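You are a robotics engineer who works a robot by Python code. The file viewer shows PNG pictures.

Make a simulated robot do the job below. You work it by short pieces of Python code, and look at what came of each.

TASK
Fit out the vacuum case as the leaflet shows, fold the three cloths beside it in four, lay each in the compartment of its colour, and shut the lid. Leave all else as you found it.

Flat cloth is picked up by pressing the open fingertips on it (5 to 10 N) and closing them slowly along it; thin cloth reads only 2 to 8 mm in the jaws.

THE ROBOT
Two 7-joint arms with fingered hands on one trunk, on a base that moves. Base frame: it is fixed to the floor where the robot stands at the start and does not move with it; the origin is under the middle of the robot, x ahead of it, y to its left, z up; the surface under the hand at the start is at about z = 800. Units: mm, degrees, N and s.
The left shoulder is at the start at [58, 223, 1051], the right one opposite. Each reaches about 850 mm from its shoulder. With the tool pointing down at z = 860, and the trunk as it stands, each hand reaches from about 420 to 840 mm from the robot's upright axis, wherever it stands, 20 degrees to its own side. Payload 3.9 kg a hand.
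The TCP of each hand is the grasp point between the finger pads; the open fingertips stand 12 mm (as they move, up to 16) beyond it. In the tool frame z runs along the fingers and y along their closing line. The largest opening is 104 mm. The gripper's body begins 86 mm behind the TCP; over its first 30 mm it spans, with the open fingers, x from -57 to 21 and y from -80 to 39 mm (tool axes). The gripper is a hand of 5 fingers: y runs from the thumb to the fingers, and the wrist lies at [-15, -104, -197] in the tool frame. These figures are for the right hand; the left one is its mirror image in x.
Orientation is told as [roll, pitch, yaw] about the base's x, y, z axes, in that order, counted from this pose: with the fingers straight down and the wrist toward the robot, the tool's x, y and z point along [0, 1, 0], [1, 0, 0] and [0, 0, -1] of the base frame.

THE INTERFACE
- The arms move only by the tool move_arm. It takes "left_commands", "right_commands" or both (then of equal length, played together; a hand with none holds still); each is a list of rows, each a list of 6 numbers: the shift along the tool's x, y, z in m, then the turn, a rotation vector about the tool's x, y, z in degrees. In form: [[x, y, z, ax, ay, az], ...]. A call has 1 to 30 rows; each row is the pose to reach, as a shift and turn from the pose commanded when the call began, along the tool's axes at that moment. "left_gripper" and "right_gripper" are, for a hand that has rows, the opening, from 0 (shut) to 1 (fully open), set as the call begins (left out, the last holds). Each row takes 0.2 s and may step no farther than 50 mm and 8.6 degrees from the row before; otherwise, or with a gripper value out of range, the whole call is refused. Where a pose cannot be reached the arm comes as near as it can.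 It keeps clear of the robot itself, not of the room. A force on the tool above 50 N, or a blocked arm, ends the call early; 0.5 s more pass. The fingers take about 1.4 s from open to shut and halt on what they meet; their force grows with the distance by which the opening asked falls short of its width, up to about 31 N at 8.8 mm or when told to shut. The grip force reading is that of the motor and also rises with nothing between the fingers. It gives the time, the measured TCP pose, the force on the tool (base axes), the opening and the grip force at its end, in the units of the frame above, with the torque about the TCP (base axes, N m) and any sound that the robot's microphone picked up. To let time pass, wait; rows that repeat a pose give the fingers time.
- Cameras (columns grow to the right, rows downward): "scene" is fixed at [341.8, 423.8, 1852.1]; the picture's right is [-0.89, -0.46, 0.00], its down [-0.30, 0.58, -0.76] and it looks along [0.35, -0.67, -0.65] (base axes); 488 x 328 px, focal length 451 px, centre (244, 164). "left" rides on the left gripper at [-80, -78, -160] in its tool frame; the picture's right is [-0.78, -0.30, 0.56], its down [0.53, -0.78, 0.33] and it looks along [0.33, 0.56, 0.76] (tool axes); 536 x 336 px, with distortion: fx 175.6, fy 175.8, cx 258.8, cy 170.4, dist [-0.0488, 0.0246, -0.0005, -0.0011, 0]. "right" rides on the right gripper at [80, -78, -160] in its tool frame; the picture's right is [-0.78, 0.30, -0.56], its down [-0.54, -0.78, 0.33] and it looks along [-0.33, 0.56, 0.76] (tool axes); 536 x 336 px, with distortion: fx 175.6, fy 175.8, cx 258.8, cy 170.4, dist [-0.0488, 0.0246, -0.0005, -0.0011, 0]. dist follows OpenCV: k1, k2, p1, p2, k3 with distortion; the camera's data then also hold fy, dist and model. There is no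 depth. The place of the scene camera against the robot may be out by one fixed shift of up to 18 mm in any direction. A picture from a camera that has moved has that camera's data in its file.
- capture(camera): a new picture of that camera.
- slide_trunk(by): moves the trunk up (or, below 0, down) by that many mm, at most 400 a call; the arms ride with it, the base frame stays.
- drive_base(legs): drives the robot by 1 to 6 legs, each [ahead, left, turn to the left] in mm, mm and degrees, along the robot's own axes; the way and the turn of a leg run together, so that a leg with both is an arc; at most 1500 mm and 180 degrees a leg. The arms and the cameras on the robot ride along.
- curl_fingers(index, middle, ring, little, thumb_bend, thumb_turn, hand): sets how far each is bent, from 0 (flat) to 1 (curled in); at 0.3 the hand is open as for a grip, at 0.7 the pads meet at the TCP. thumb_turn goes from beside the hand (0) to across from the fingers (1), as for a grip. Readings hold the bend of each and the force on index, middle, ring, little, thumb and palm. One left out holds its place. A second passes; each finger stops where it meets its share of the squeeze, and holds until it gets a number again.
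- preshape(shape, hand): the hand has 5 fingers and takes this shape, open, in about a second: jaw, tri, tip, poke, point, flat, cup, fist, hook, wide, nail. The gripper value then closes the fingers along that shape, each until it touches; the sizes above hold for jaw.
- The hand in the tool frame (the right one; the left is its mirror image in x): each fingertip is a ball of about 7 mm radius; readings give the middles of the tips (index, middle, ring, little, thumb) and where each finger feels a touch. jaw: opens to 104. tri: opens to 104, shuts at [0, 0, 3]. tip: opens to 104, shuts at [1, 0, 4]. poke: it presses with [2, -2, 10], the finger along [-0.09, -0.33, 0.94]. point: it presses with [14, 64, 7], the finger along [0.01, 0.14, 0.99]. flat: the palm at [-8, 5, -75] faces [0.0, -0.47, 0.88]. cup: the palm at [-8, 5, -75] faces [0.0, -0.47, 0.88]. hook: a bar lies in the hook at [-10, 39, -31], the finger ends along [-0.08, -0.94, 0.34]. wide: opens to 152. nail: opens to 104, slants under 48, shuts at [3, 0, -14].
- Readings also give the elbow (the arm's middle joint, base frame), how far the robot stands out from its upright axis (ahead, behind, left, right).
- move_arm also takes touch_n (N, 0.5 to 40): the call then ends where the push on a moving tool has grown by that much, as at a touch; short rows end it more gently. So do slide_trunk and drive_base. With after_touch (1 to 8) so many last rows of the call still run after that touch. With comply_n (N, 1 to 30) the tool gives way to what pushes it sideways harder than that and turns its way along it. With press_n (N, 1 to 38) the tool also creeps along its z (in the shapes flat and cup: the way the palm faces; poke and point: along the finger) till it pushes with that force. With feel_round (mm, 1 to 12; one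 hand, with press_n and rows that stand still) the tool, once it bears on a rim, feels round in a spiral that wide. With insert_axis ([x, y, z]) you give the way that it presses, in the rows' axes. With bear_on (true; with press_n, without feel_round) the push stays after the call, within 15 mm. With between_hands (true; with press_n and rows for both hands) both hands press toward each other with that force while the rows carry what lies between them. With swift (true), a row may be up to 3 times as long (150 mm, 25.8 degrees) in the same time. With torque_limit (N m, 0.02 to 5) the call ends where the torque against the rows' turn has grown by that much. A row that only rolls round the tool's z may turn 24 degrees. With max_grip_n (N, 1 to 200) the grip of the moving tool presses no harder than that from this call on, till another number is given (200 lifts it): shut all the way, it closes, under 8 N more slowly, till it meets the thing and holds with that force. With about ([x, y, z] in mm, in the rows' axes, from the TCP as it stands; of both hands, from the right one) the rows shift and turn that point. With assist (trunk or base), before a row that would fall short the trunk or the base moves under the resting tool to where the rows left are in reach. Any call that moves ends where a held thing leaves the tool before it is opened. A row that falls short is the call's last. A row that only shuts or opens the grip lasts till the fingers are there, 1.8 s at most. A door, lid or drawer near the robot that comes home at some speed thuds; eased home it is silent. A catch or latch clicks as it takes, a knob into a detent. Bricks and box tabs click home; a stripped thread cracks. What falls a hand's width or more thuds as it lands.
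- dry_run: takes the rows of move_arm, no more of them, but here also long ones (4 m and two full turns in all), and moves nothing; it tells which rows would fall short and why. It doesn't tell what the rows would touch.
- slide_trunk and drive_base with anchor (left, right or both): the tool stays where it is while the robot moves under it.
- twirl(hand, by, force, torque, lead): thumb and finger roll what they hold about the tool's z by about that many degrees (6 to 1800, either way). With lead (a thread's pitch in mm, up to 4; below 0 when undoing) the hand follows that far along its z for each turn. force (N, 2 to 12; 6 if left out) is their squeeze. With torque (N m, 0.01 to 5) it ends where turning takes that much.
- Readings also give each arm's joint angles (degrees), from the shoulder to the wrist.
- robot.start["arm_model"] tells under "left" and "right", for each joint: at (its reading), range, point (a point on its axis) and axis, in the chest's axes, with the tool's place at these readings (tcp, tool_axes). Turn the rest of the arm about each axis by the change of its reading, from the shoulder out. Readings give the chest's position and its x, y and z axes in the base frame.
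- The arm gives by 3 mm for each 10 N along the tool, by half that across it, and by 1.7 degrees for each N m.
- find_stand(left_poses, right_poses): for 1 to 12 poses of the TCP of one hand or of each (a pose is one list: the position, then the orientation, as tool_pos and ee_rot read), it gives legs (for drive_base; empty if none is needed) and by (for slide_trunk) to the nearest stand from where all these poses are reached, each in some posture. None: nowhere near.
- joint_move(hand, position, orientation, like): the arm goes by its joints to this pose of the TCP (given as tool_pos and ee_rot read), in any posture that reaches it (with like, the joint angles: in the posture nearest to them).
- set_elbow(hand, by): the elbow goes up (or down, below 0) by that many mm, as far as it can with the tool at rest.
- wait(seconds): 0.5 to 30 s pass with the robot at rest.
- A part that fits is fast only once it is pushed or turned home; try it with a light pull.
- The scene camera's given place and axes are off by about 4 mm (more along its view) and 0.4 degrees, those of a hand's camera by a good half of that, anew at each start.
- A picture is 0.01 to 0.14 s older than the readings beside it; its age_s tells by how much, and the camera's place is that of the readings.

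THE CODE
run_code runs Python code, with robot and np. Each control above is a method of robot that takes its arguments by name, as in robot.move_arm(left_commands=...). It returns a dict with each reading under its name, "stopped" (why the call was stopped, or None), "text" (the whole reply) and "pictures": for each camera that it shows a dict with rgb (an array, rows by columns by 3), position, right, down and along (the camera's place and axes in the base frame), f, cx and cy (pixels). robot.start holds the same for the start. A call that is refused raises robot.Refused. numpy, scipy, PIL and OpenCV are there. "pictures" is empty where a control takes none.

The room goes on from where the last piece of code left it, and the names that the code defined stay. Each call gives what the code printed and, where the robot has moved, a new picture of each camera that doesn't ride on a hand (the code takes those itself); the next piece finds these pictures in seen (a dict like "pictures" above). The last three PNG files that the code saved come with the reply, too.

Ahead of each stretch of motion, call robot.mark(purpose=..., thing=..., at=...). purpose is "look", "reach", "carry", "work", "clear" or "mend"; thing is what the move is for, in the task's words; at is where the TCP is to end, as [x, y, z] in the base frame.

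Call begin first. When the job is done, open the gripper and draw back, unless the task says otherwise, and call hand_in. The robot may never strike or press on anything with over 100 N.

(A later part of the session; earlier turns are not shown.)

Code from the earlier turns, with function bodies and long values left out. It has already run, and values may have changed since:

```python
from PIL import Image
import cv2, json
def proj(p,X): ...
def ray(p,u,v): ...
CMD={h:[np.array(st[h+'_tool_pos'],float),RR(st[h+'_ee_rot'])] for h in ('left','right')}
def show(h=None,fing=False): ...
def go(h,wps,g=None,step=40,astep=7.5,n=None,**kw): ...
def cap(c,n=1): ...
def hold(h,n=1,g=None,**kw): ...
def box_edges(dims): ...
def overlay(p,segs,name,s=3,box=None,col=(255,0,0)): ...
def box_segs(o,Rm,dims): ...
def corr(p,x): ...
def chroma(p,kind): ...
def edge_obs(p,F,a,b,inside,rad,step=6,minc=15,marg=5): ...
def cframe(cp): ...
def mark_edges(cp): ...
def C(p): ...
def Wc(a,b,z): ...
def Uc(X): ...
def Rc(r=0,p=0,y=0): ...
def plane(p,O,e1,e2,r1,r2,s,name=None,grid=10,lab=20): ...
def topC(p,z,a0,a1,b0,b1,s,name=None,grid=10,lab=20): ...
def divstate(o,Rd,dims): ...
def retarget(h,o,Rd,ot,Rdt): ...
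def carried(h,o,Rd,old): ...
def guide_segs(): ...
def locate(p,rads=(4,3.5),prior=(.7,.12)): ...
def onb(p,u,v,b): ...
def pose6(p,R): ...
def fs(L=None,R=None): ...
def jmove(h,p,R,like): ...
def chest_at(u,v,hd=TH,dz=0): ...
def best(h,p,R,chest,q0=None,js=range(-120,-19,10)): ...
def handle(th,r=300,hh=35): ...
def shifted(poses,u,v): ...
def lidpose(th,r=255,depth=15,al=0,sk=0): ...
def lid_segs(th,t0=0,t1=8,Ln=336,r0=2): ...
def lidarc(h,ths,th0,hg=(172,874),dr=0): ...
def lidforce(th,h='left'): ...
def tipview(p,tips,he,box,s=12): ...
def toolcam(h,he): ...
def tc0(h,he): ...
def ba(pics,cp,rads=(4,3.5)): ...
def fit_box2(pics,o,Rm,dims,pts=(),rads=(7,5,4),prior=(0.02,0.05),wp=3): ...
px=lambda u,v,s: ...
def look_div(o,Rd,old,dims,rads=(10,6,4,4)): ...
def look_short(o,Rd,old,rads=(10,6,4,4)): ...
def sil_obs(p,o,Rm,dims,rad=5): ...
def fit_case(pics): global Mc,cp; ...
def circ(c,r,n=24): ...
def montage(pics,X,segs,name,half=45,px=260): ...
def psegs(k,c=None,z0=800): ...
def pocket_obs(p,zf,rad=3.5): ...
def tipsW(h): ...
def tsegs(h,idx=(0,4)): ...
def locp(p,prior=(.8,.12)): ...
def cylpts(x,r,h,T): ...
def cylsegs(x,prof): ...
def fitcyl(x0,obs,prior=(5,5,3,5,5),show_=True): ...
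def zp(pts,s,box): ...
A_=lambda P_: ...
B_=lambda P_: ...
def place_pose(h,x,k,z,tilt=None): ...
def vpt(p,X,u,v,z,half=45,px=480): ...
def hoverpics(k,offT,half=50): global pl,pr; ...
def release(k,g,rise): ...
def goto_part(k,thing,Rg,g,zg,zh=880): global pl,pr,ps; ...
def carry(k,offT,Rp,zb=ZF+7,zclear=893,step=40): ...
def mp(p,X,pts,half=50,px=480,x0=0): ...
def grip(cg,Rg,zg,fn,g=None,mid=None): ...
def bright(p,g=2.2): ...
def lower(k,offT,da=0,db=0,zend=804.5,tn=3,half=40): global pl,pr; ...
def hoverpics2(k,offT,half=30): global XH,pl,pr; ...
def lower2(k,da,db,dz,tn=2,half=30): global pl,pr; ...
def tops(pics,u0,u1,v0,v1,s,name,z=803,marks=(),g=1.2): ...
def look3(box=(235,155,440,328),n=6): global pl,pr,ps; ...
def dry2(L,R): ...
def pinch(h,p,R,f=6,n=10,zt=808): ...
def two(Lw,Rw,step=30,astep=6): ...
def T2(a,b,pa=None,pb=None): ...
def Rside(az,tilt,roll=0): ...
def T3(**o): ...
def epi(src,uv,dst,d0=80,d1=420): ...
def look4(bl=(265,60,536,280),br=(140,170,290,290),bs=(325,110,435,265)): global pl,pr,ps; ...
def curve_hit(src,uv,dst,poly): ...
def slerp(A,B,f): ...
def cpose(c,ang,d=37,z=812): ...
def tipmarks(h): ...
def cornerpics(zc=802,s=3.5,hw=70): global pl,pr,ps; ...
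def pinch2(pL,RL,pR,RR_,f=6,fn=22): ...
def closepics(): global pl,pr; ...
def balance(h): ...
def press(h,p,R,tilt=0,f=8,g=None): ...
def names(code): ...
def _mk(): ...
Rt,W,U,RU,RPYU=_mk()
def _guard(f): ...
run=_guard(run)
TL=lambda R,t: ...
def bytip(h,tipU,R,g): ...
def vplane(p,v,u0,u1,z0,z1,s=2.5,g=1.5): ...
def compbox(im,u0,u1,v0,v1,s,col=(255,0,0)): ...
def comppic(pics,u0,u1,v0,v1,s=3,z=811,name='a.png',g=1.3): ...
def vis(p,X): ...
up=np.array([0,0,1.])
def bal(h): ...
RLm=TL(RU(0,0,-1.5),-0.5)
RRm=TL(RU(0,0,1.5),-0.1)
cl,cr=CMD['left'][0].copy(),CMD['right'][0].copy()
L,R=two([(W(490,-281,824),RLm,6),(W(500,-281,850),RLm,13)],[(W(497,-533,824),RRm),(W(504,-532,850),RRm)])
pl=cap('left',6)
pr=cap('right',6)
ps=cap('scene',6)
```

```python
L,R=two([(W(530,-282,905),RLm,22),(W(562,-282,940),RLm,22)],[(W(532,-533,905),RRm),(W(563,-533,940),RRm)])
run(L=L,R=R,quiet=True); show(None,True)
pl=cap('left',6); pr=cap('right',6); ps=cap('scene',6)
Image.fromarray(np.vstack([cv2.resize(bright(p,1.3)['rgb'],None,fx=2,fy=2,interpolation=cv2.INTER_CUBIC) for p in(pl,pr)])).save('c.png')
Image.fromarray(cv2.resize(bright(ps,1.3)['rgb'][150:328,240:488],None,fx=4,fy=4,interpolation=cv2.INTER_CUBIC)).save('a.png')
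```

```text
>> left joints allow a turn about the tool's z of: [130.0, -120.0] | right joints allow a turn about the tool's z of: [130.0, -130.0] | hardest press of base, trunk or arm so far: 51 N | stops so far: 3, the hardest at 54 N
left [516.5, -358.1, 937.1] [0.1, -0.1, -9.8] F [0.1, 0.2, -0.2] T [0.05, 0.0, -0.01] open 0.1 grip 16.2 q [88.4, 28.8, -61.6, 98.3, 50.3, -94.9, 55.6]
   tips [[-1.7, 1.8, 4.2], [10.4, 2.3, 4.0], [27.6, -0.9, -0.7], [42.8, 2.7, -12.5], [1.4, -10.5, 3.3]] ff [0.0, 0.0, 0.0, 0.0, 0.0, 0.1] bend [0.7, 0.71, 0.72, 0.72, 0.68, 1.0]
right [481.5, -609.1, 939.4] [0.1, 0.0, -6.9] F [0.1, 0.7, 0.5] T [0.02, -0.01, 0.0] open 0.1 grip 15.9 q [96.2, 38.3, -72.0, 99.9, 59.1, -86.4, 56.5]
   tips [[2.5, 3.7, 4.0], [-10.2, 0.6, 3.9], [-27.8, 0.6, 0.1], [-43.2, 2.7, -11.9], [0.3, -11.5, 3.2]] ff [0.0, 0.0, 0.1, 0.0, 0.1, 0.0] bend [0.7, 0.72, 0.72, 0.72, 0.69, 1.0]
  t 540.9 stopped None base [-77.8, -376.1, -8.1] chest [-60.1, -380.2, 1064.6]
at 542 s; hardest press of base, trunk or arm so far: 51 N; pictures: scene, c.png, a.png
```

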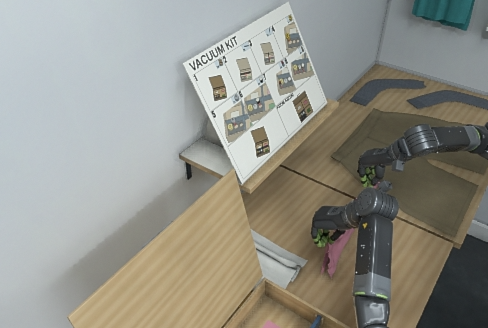

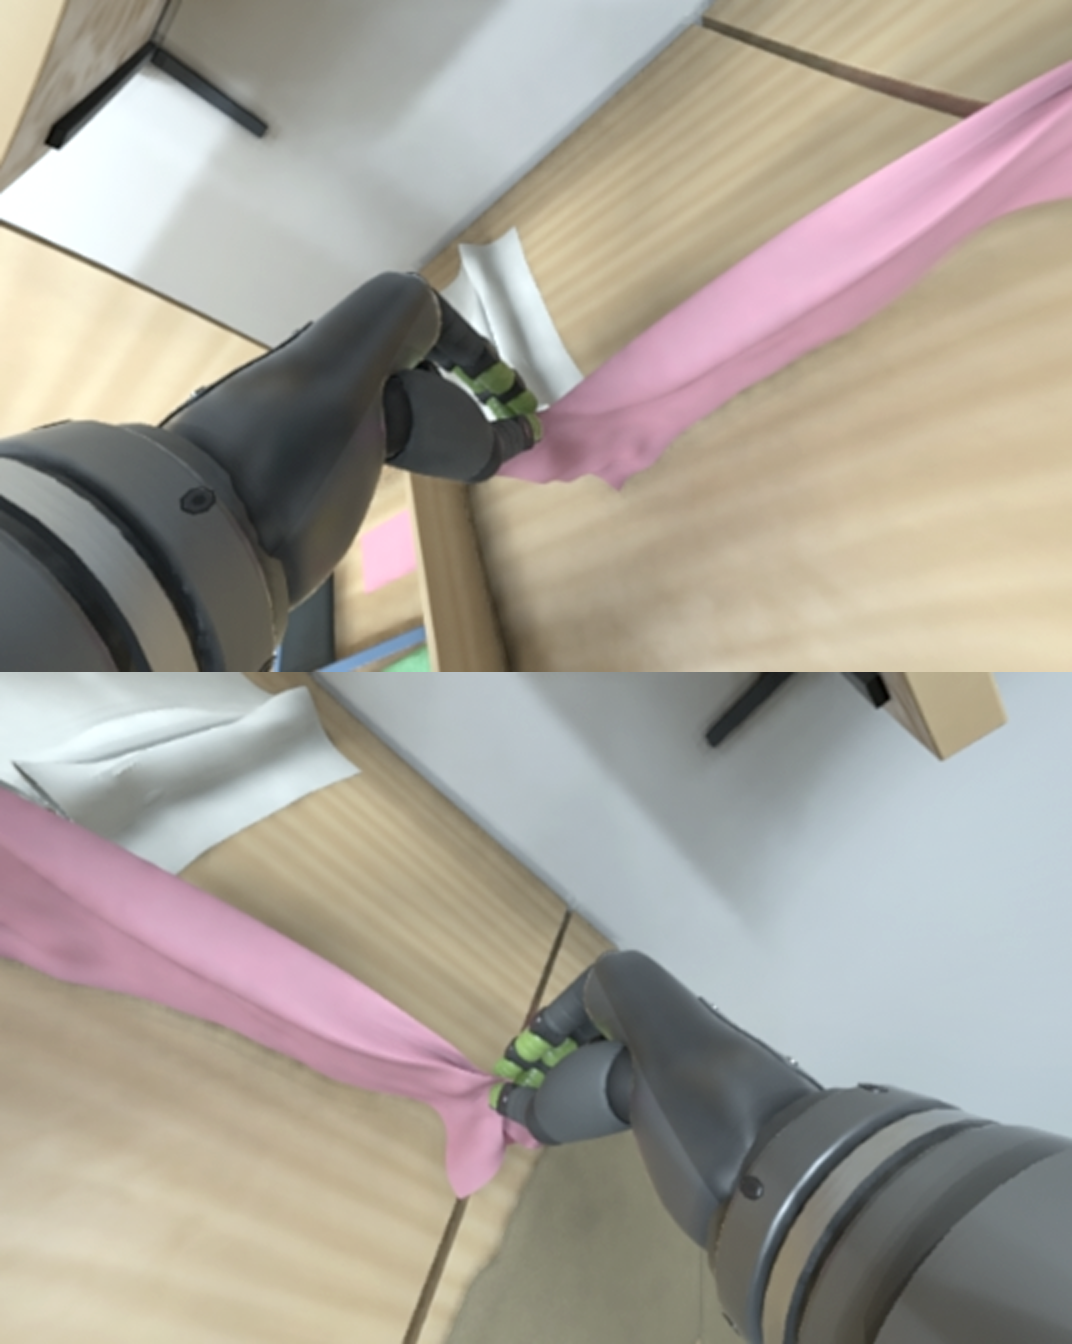

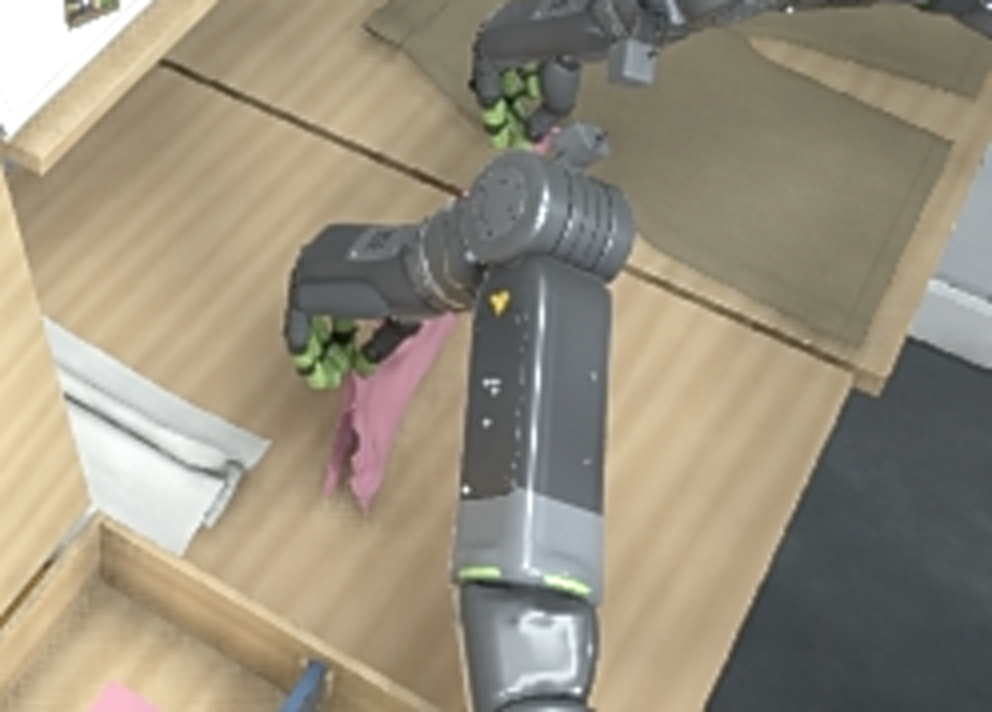

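```python
print(T3(l=(310,244.5),s=(331.2,278.2)))
for v in(-240,-250,-260):
    p=C(ps); 
    for uv in[(331.2,278.2),(322,275)]:
        d=ray(p,*uv); o=p['position']; t=(v-U(o)[1])/(U(o+d)[1]-U(o)[1]); print(v,uv,U(o+t*d).round())
# bottom edge of the front half seen by both hand cameras
tops([pl,pr],480,640,-620,-200,2.5,'a.png',z=820)
```

```text
(array([ 524., -270.,  802.]), array([0.2, 0.2]))
-240 (331.2, 278.2) [ 515. -240.  844.]
-240 (322, 275) [ 541. -240.  837.]
-250 (331.2, 278.2) [ 518. -250.  830.]
-250 (322, 275) [ 545. -250.  823.]
-260 (331.2, 278.2) [ 521. -260.  816.]
-260 (322, 275) [ 548. -260.  809.]
at 542 s; hardest press of base, trunk or arm so far: 51 N; pictures: a.png
```

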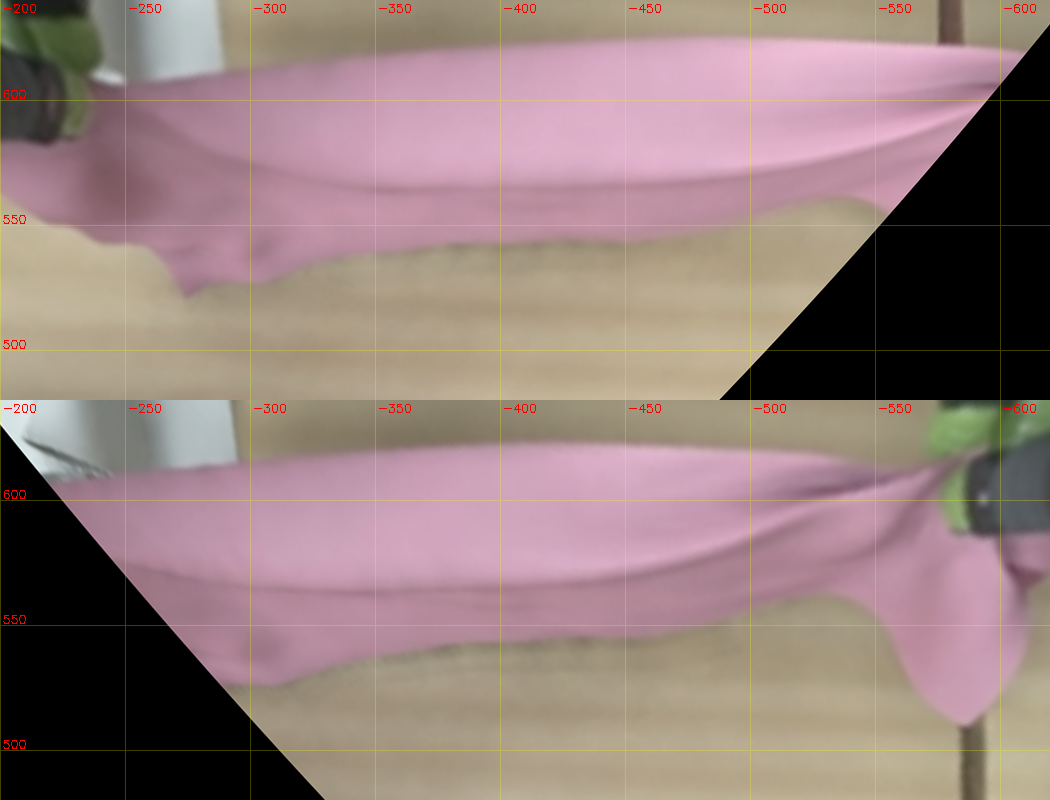

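```python
uz=[(572,958,20),(556,944,16),(520,915,18),(478,880,18),(446,850,16),(428,829,12)]
L,R=two([(W(u,-282,z),RLm,s) for u,z,s in uz],[(W(u+1,-533,z),RRm) for u,z,s in uz])
print(len(L),dry2(L,R)[:150])
robot.mark(purpose='work',thing='pink cloth (first fold)',at=list(map(float,R[-1][0])))
run(L=L,R=R,quiet=True); show(None,True)
pl=cap('left',6); pr=cap('right',6); ps=cap('scene',6)
tops([ps,pl,pr],360,620,-620,-200,1.9,'b.png',z=805)
```

```text
17 every row is in reach
left fingertips at the last pose, as now bent (base frame): [[385.0, -343.0, 822.0], [387.0, -331.0, 822.0], [388.0, -314.0, 826
  >> left joints allow a turn about the tool's z of: [240.0, -90.0] | right joints allow a turn about the tool's z of: [90.0, -240.0] | hardest press of base, trunk or arm so far: 51 N | stops so far: 3, the hardest at 54 N
left [383.9, -339.1, 828.0] [0.1, -0.1, -9.7] F [0.6, 0.1, -0.5] T [-0.02, -0.03, -0.04] open 0.1 grip 16.0 q [72.1, 37.8, -68.2, 128.4, 38.5, -98.9, 74.6]
   tips [[-1.7, 1.8, 4.2], [10.4, 2.3, 4.0], [27.6, -0.9, -0.7], [42.8, 2.7, -12.5], [1.4, -10.5, 3.3]] ff [0.0, 0.0, 0.0, 0.1, 0.0, 0.0] bend [0.7, 0.71, 0.72, 0.72, 0.68, 1.0]
right [349.3, -589.5, 826.6] [0.1, 0.0, -6.9] F [0.0, 0.0, 0.3] T [0.02, 0.01, 0.01] open 0.1 grip 15.9 q [81.6, 49.4, -77.9, 130.7, 44.5, -88.1, 76.9]
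   tips [[2.5, 3.7, 4.0], [-11.1, 0.1, 2.9], [-27.8, 0.6, 0.1], [-43.2, 2.7, -11.9], [0.3, -11.5, 3.2]] ff [0.1, 0.0, 0.1, 0.1, 0.0, 0.1] bend [0.69, 0.72, 0.72, 0.72, 0.69, 1.0]
  t 545.8 stopped None base [-77.8, -376.1, -8.1] chest [-61.6, -380.8, 1065.1]
at 546 s; hardest press of base, trunk or arm so far: 51 N; pictures: scene, b.png
```

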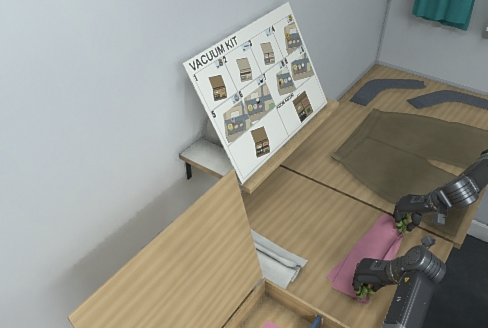

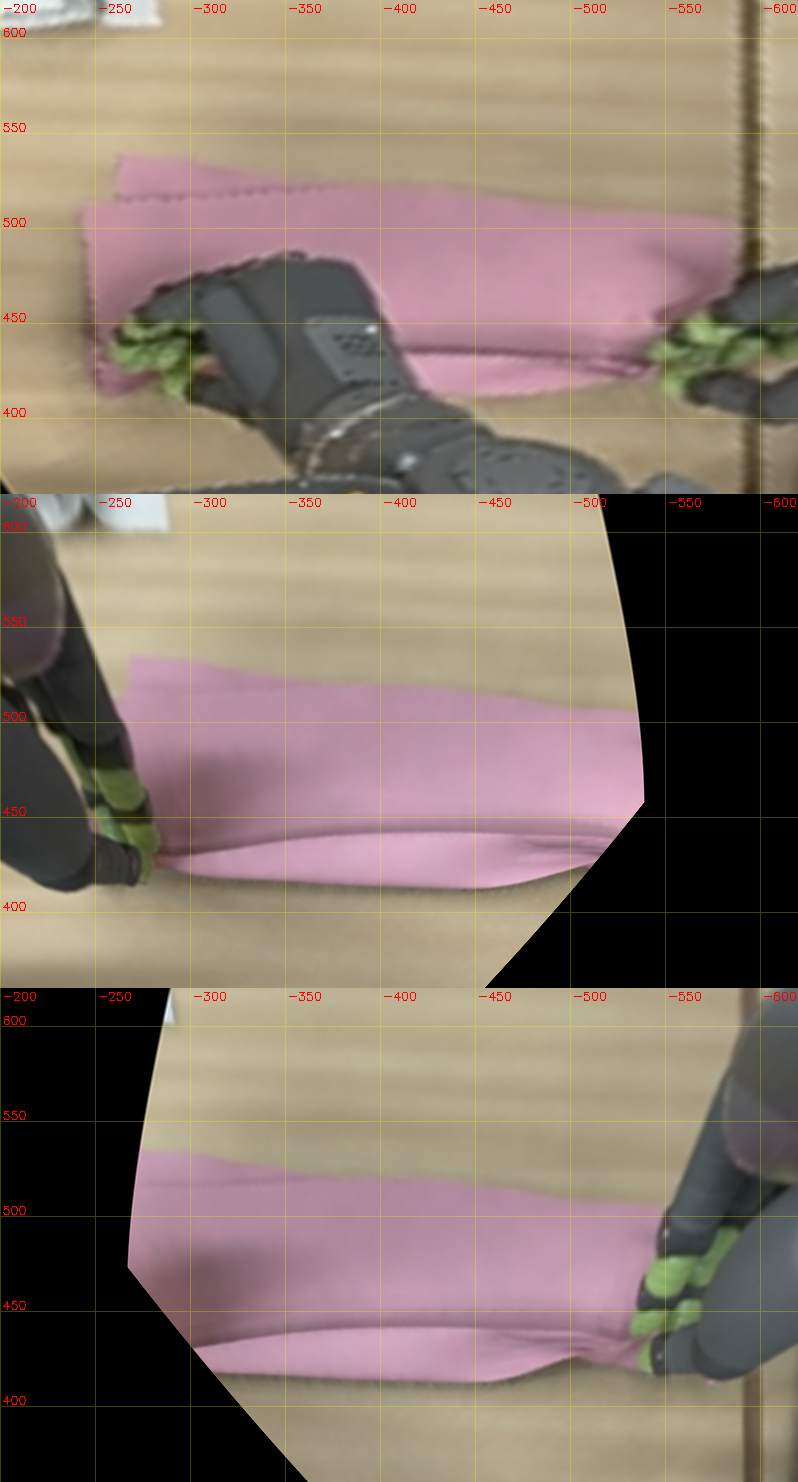

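```python
robot.mark(purpose='clear',thing='pink cloth',at=list(map(float,W(450,-610,920))))
L,R=two([(W(424,-282,824),RLm,2)],[(W(425,-533,824),RRm)])
run(L=L,R=R,lg=0.35,rg=0.35,quiet=True)
L,R=two([(W(424,-280,850),RLm,13),(W(450,-300,895),RU(0,0,-45),25)],[(W(425,-535,850),RRm),(W(460,-600,915),RU(0,0,45))],astep=8)
run(L=L,R=R,lg=0.56,rg=0.56,quiet=True); show(None,False)
pl=cap('left',6); pr=cap('right',6); ps=cap('scene',6)
tops([ps,pl,pr],360,580,-620,-200,2.3,'b.png',z=805)
Image.fromarray(np.vstack([cv2.resize(bright(p,1.3)['rgb'],None,fx=2,fy=2,interpolation=cv2.INTER_CUBIC) for p in(pl,pr)])).save('c.png')
```

```text
>> left joints allow a turn about the tool's z of: [240.0, -90.0] | right joints allow a turn about the tool's z of: [90.0, -240.0] | hardest press of base, trunk or arm so far: 51 N | stops so far: 3, the hardest at 54 N
  >> left joints allow a turn about the tool's z of: [190.0, -170.0] | right joints allow a turn about the tool's z of: [180.0, -170.0] | hardest press of base, trunk or arm so far: 51 N | stops so far: 3, the hardest at 54 N
left [403.3, -360.9, 892.7] [-0.2, 0.0, -53.4] F [0.4, 0.2, 0.2] T [0.01, 0.02, -0.04] open 57.8 grip 0.1 q [80.3, 42.6, -60.8, 117.8, 69.6, -76.7, 24.6]
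right [370.1, -661.3, 914.5] [0.0, 0.0, 36.8] F [-0.6, 0.2, 0.1] T [0.0, -0.01, -0.01] open 57.3 grip 0.0 q [90.7, 64.5, -69.4, 114.1, 89.2, -66.4, 4.7]
  t 549.3 stopped None base [-77.8, -376.1, -8.1] chest [-61.8, -381.7, 1063.6]
at 549 s; hardest press of base, trunk or arm so far: 51 N; pictures: scene, b.png, c.png
```

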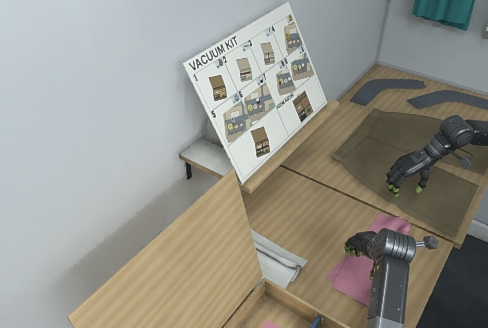

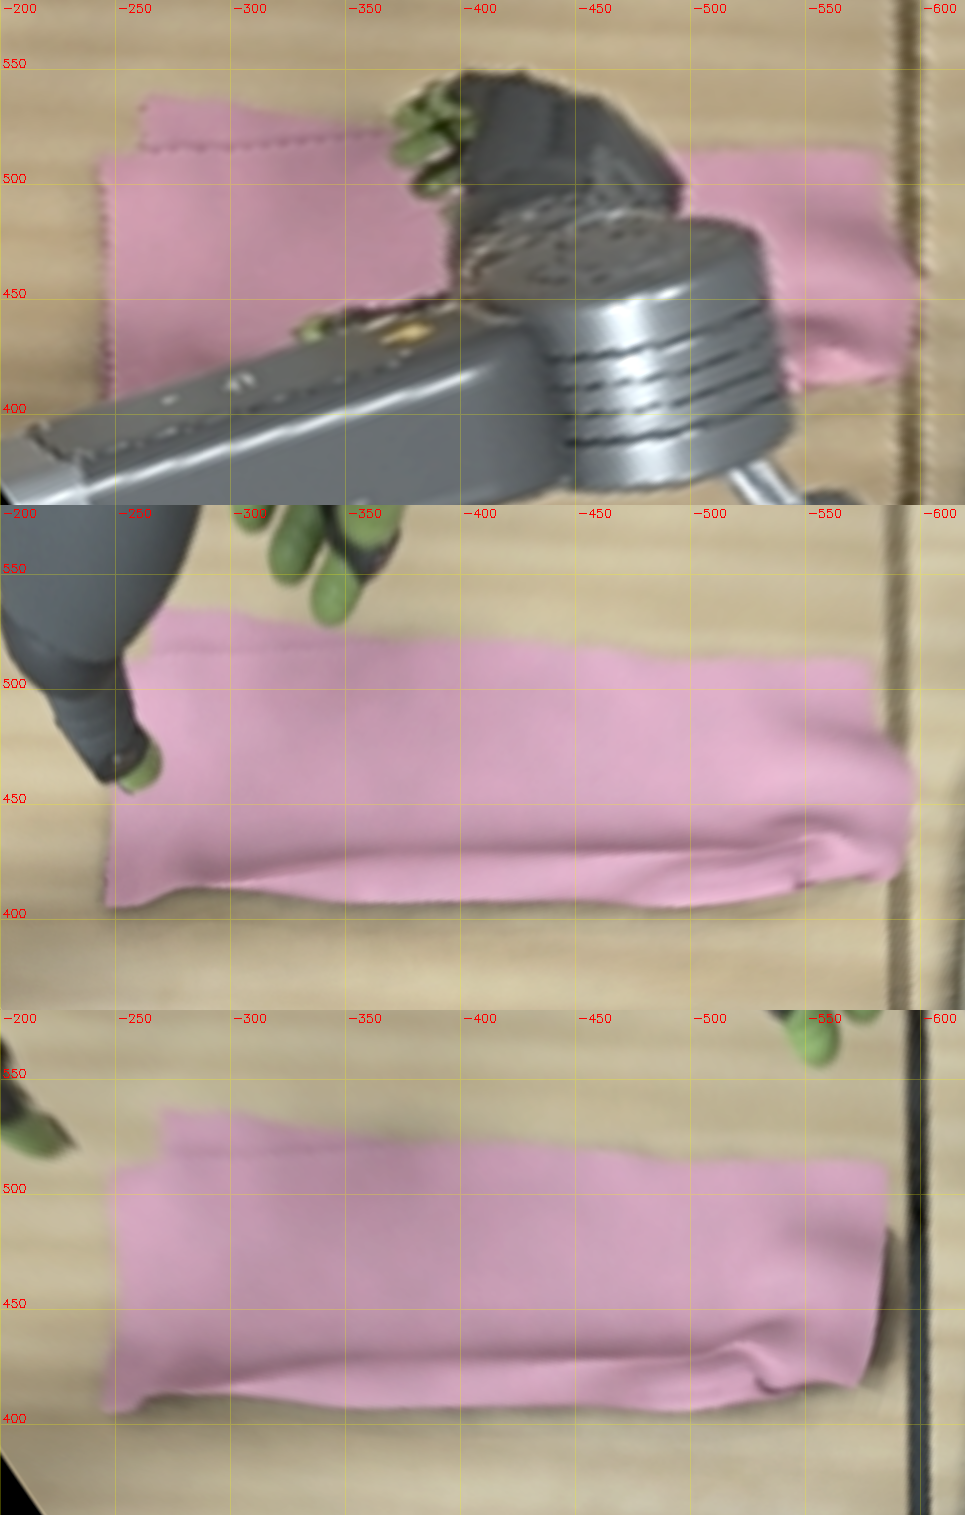

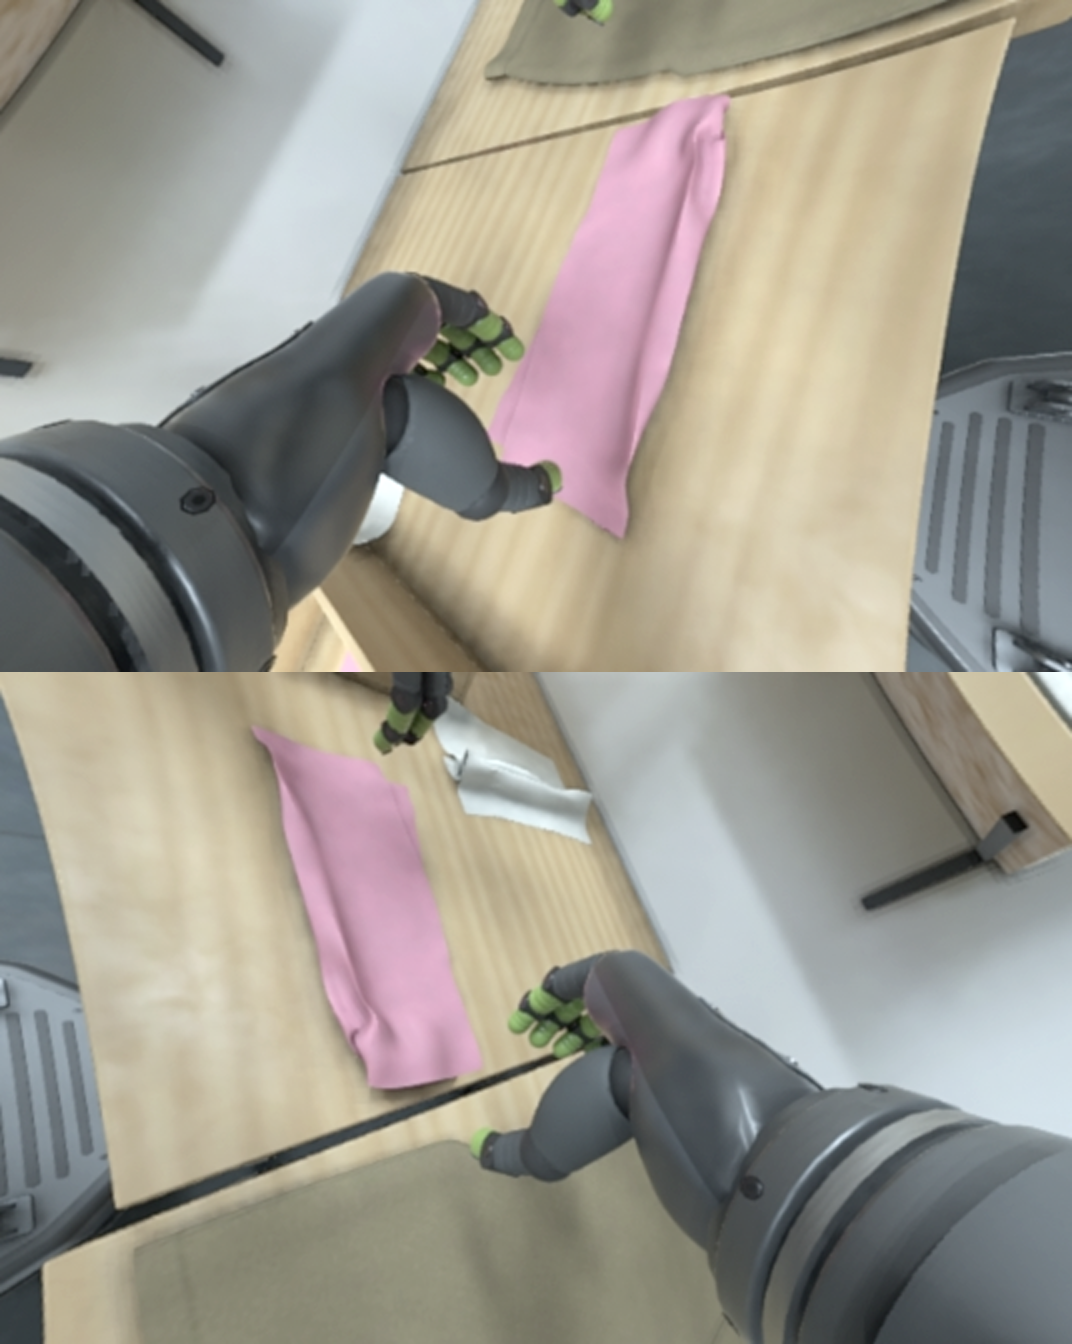

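```python
RL2=TL(RU(0,0,-91),-0.5)
pRk=W(520,-712,852); RRk=TL(RU(0,0,85),-18)
L,R=two([(W(466,-413,850),RL2,30)],[(pRk,RRk)],astep=8)
print(len(L),dry2(L,R)[:400])
print(best('right',pRk,RRk,chest_at(-25,-385)))
```

```text
6 every row is in reach
left fingertips at the last pose, as now bent (base frame): [[391.0, -510.0, 843.0], [407.0, -513.0, 843.0], [423.0, -516.0, 847.0], [438.0, -519.0, 859.0], [408.0, -439.0, 843.0]]
right fingertips at the last pose, as now bent (base frame): [[416.0, -745.0, 858.0], [432.0, -749.0, 858.0], [449.0, -753.0, 862.0], [463.0, -758.0, 874.0], [405.0, -814.0, 837.0]]
(30, array([ 82.,  57., -70.,  62., 134., -83., -84.]))
at 549 s; hardest press of base, trunk or arm so far: 51 N; pictures: scene
```

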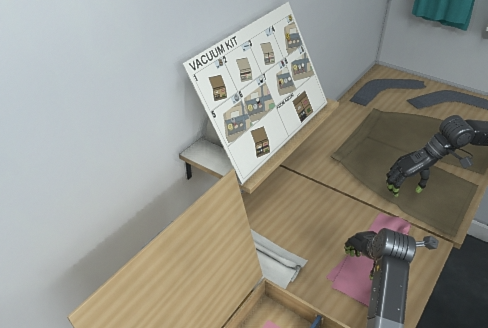

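```python
robot.mark(purpose='look',thing='pink cloth (lower corner at the right end)',at=list(map(float,pRk)))
run(L=L,R=R,quiet=True); show(None,False)
pl=cap('left',6); pr=cap('right',8)
uv=proj(C(pr),np.array([W(470,-570,808)]))[0].round().astype(int); print(uv)
Image.fromarray(cv2.resize(bright(pr,1.5)['rgb'][max(uv[1]-55,0):uv[1]+45,uv[0]-65:uv[0]+65],None,fx=8,fy=8,interpolation=cv2.INTER_CUBIC)).save('a.png')
tops([pl,pr],360,580,-620,-200,2.3,'b.png',z=805,marks=tipmarks('left'))
```

```text
>> left joints allow a turn about the tool's z of: [130.0, -200.0] | right joints allow a turn about the tool's z of: [250.0, -80.0] | hardest press of base, trunk or arm so far: 51 N | stops so far: 3, the hardest at 54 N
left [401.2, -475.8, 847.8] [-0.1, -0.5, -99.4] F [0.4, 0.6, -0.6] T [-0.01, -0.02, 0.03] open 57.8 grip 0.1 q [79.2, 21.5, -64.2, 90.5, 88.8, -74.4, -29.1]
right [413.3, -781.1, 851.6] [0.2, -18.2, 76.9] F [0.4, 0.0, 0.0] T [-0.03, -0.04, 0.01] open 57.3 grip 0.0 q [77.4, 56.4, -61.7, 62.9, 129.7, -85.4, -82.5]
  t 551.0 stopped None base [-77.8, -376.2, -8.1] chest [-62.0, -382.1, 1065.1]
[222 135]
at 551 s; hardest press of base, trunk or arm so far: 51 N; pictures: scene, a.png, b.png
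```

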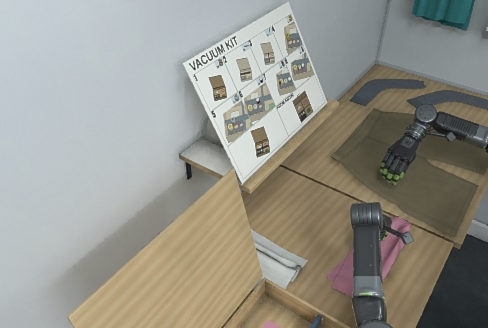

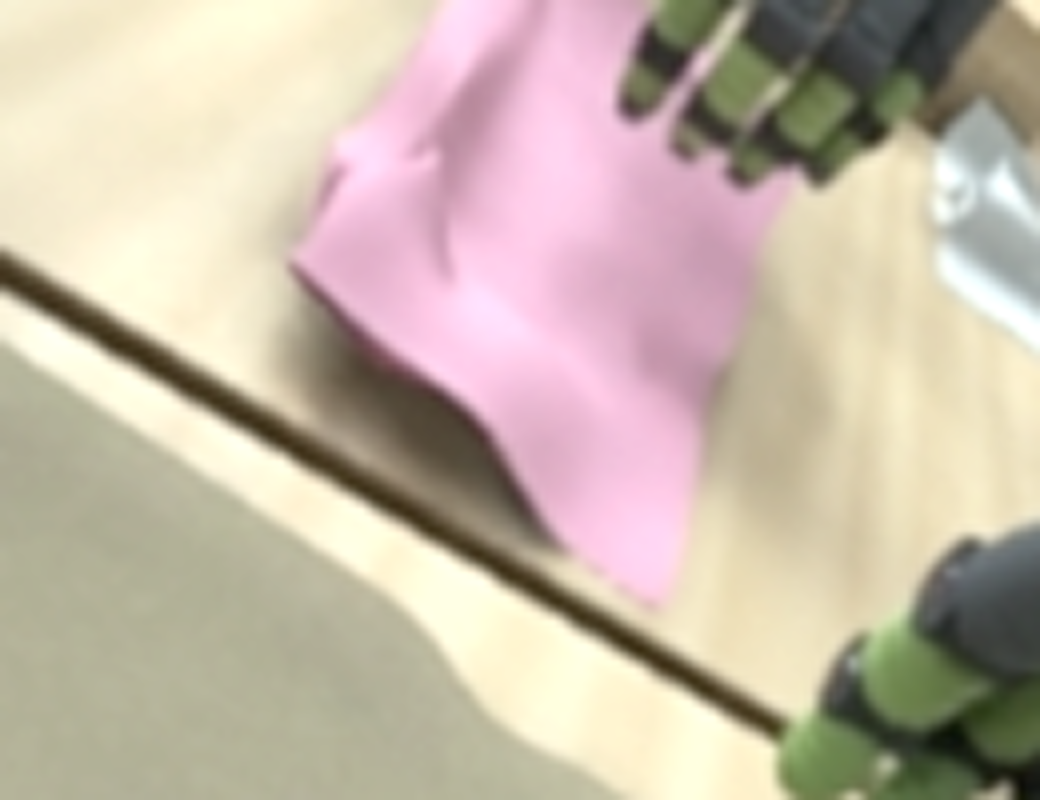

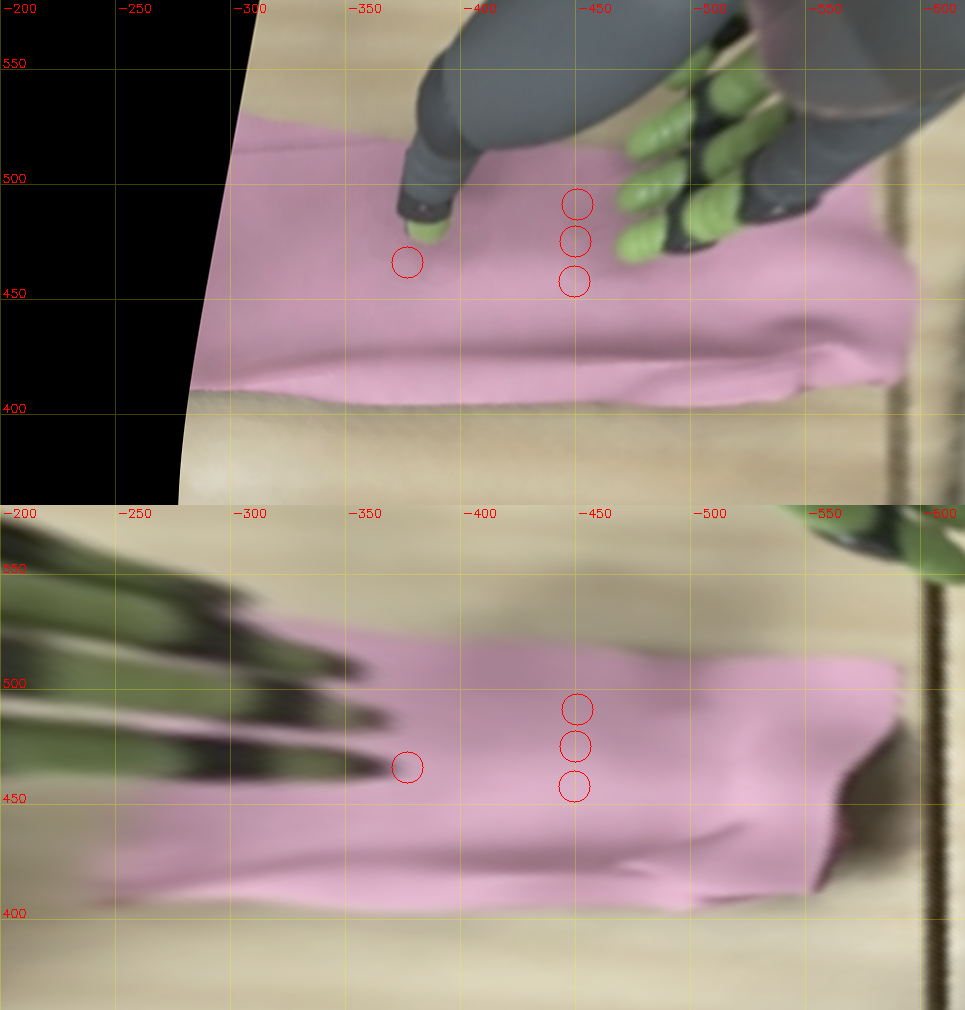

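```python
RL2=TL(RU(0,0,-91),-0.7); pm=W(468,-414.5,812)
robot.mark(purpose='reach',thing='pink cloth (middle of the strip)',at=list(map(float,pm)))
go('left',[(pm+up*16,RL2,14),(pm+up*6,RL2,10)],quiet=True)
hold('left',4,press_n=8,quiet=True); show('left',True); print(bal('left'))
```

```text
>> left joints allow a turn about the tool's z of: [130.0, -200.0] | hardest press of base, trunk or arm so far: 51 N | stops so far: 3, the hardest at 54 N
  >> left joints allow a turn about the tool's z of: [130.0, -210.0] | hardest press of base, trunk or arm so far: 51 N | stops so far: 3, the hardest at 54 N
left [403.6, -476.7, 811.8] [0.3, -0.6, -99.2] F [-1.1, 1.0, 10.0] T [0.11, -0.01, 0.01] open 57.9 grip 0.0 q [75.7, 21.2, -65.4, 89.1, 86.4, -71.6, -31.5]
   tips [[-6.8, 36.3, 3.8], [10.9, 36.4, 4.1], [26.9, 37.0, 0.5], [42.4, 38.1, -12.4], [-0.3, -37.9, 2.6]] ff [0.0, 0.1, 0.0, 0.0, 0.0, 0.0] bend [0.47, 0.48, 0.48, 0.48, 0.48, 1.0]
  t 552.9 stopped None base [-77.8, -376.1, -8.1] chest [-62.8, -381.8, 1064.2]
(10.0, array([  1., -10.]))
at 553 s; hardest press of base, trunk or arm so far: 51 N; pictures: scene
```

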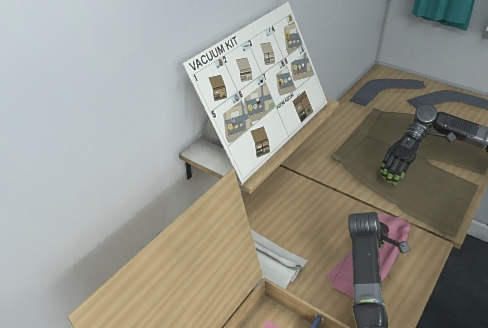

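```python
robot.mark(purpose='work',thing='pink cloth (second fold)',at=list(map(float,W(468,-414,1020))))
RL2=TL(RU(0,0,-91),-0.3); CMD['left'][1]=CMD['left'][1]
run(L=[(CMD['left'][0],RL2)]*12,lg=0,press_n=7,max_grip_n=16,quiet=True); show('left',True)
go('left',[(W(468,-414,824),RL2,6),(W(468,-414,862),RL2,13)],quiet=True); show('left',True)
pl=cap('left',6); pr=cap('right',6); ps=cap('scene',6)
Image.fromarray(np.vstack([cv2.resize(bright(p,1.3)['rgb'],None,fx=2,fy=2,interpolation=cv2.INTER_CUBIC) for p in(pl,pr)])).save('c.png')
tops([ps,pl],360,580,-620,-200,2.3,'b.png',z=805)
```

```text
>> left joints allow a turn about the tool's z of: [130.0, -200.0] | hardest press of base, trunk or arm so far: 51 N | stops so far: 3, the hardest at 54 N
left [403.3, -478.8, 813.6] [-0.4, -0.7, -99.1] F [-0.2, -0.5, 8.3] T [0.1, 0.0, 0.0] open 0.0 grip 14.1 q [75.9, 20.9, -65.3, 88.6, 86.9, -72.0, -31.5]
   tips [[-5.9, 3.6, 4.7], [10.6, 3.6, 3.6], [26.7, -0.2, -0.2], [43.0, 1.9, -12.0], [-0.3, -18.3, 4.4]] ff [0.1, 0.0, 0.1, 0.0, 0.1, 0.0] bend [0.69, 0.71, 0.72, 0.72, 0.64, 1.0]
  t 555.9 stopped None base [-77.8, -376.2, -8.1] chest [-62.5, -382.1, 1064.1]
  >> left joints allow a turn about the tool's z of: [130.0, -200.0] | hardest press of base, trunk or arm so far: 51 N | stops so far: 3, the hardest at 54 N
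left [405.3, -474.4, 858.6] [-0.1, 0.1, -99.2] F [-0.6, 0.0, 0.1] T [0.02, 0.01, 0.02] open 0.0 grip 15.7 q [80.1, 20.7, -63.2, 89.6, 88.9, -76.3, -28.6]
   tips [[-2.2, 2.5, 4.4], [10.6, 3.6, 3.6], [28.5, 0.7, 0.5], [43.0, 1.9, -12.0], [2.2, -12.9, 3.4]] ff [0.0, 0.0, 0.0, 0.1, 0.0, 0.0] bend [0.7, 0.71, 0.72, 0.72, 0.67, 1.0]
  t 557.3 stopped None base [-77.8, -376.1, -8.1] chest [-59.9, -380.8, 1064.3]
at 558 s; hardest press of base, trunk or arm so far: 51 N; pictures: scene, c.png, b.png
```

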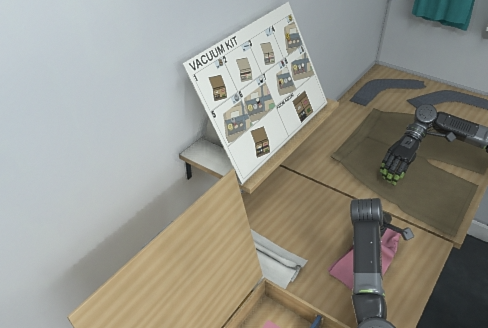

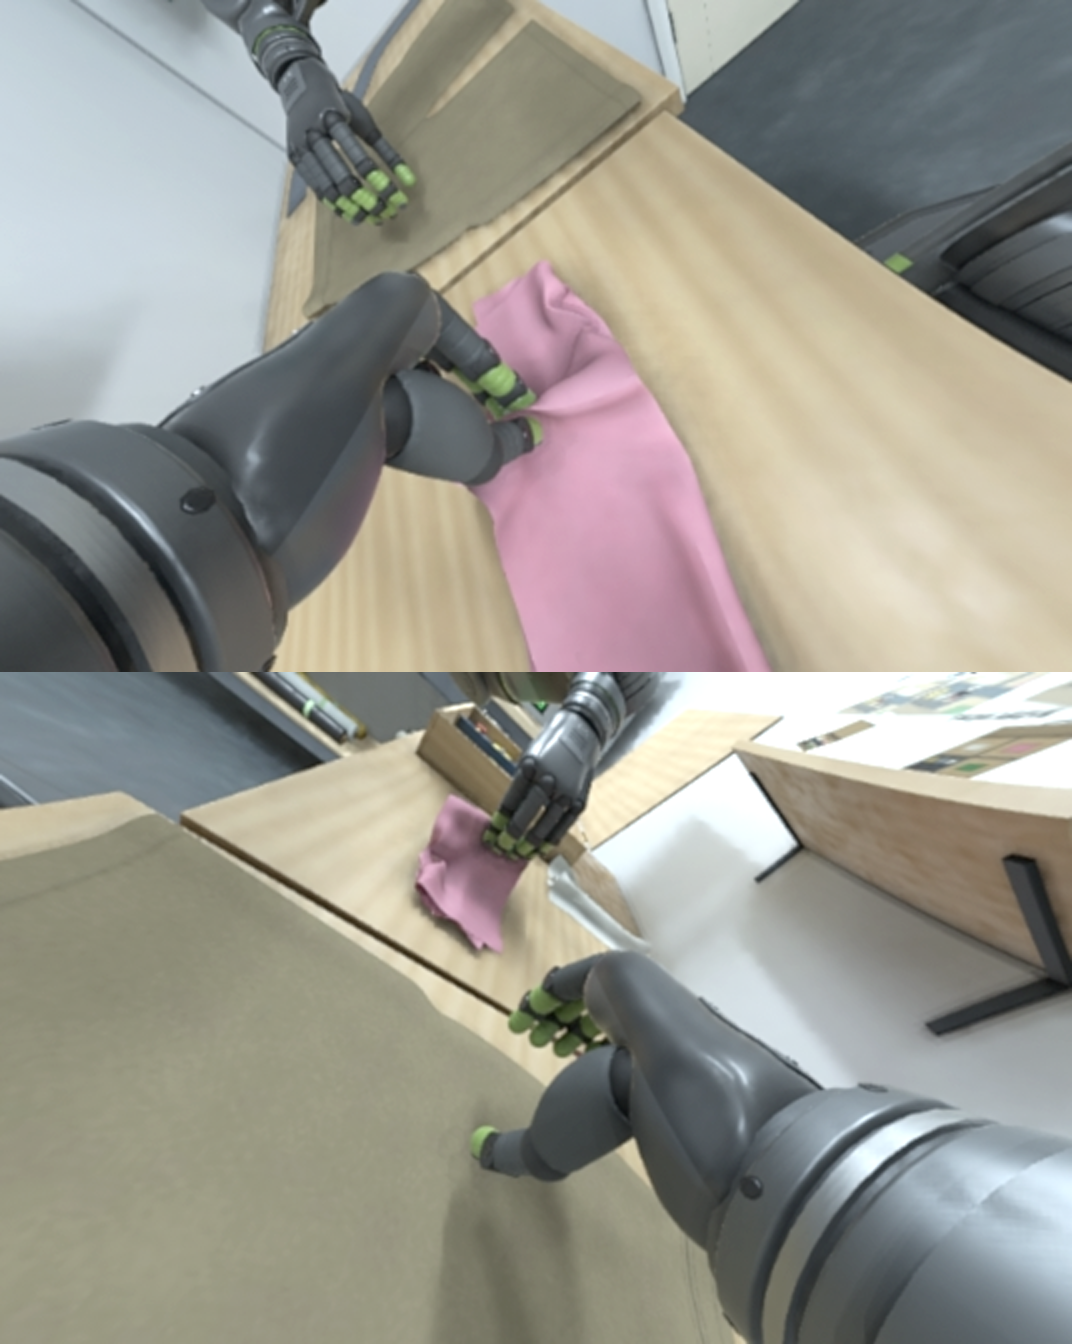

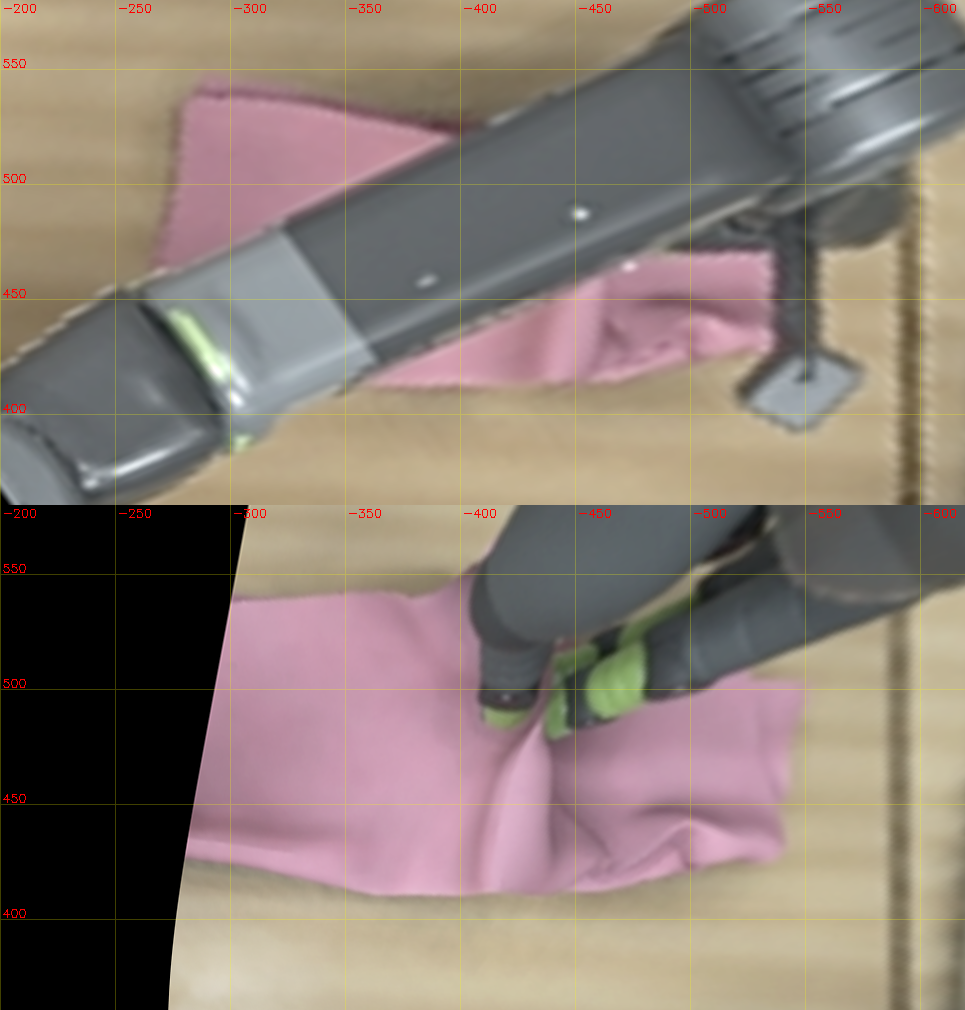

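```python
a=cv2.resize(bright(pr,1.4)['rgb'][50:150,190:290],None,fx=7,fy=7,interpolation=cv2.INTER_CUBIC)
go('left',[(W(470,-414,940),RL2,22),(W(478,-405,1020),RL2,27)],quiet=True); show('left',True)
pl=cap('left',6); pr=cap('right',6); ps=cap('scene',6)
Image.fromarray(np.vstack([cv2.resize(bright(p,1.3)['rgb'],None,fx=2,fy=2,interpolation=cv2.INTER_CUBIC) for p in(pl,pr)])).save('c.png')
Image.fromarray(np.hstack([a,cv2.resize(bright(pr,1.6)['rgb'][0:140,180:320],None,fx=5,fy=5,interpolation=cv2.INTER_CUBIC),cv2.resize(bright(pl,1.4)['rgb'][150:290,220:360],None,fx=5,fy=5,interpolation=cv2.INTER_CUBIC)])).save('a.png')
```

```text
>> left joints allow a turn about the tool's z of: [60.0, -180.0] | hardest press of base, trunk or arm so far: 51 N | stops so far: 3, the hardest at 54 N
left [415.9, -468.8, 1017.0] [-0.2, 0.1, -99.2] F [0.2, -0.1, 0.8] T [0.03, 0.02, -0.02] open 0.0 grip 15.7 q [96.4, 16.4, -56.0, 80.4, 98.7, -89.3, -25.3]
   tips [[-2.2, 2.5, 4.4], [10.6, 3.6, 3.6], [28.5, 0.7, 0.5], [43.0, 1.9, -12.0], [2.2, -12.9, 3.4]] ff [0.0, 0.1, 0.0, 0.1, 0.0, 0.0] bend [0.7, 0.71, 0.72, 0.72, 0.67, 1.0]
  t 559.4 stopped None base [-77.8, -376.1, -8.1] chest [-60.3, -381.1, 1064.5]
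at 561 s; hardest press of base, trunk or arm so far: 51 N; pictures: scene, c.png
```

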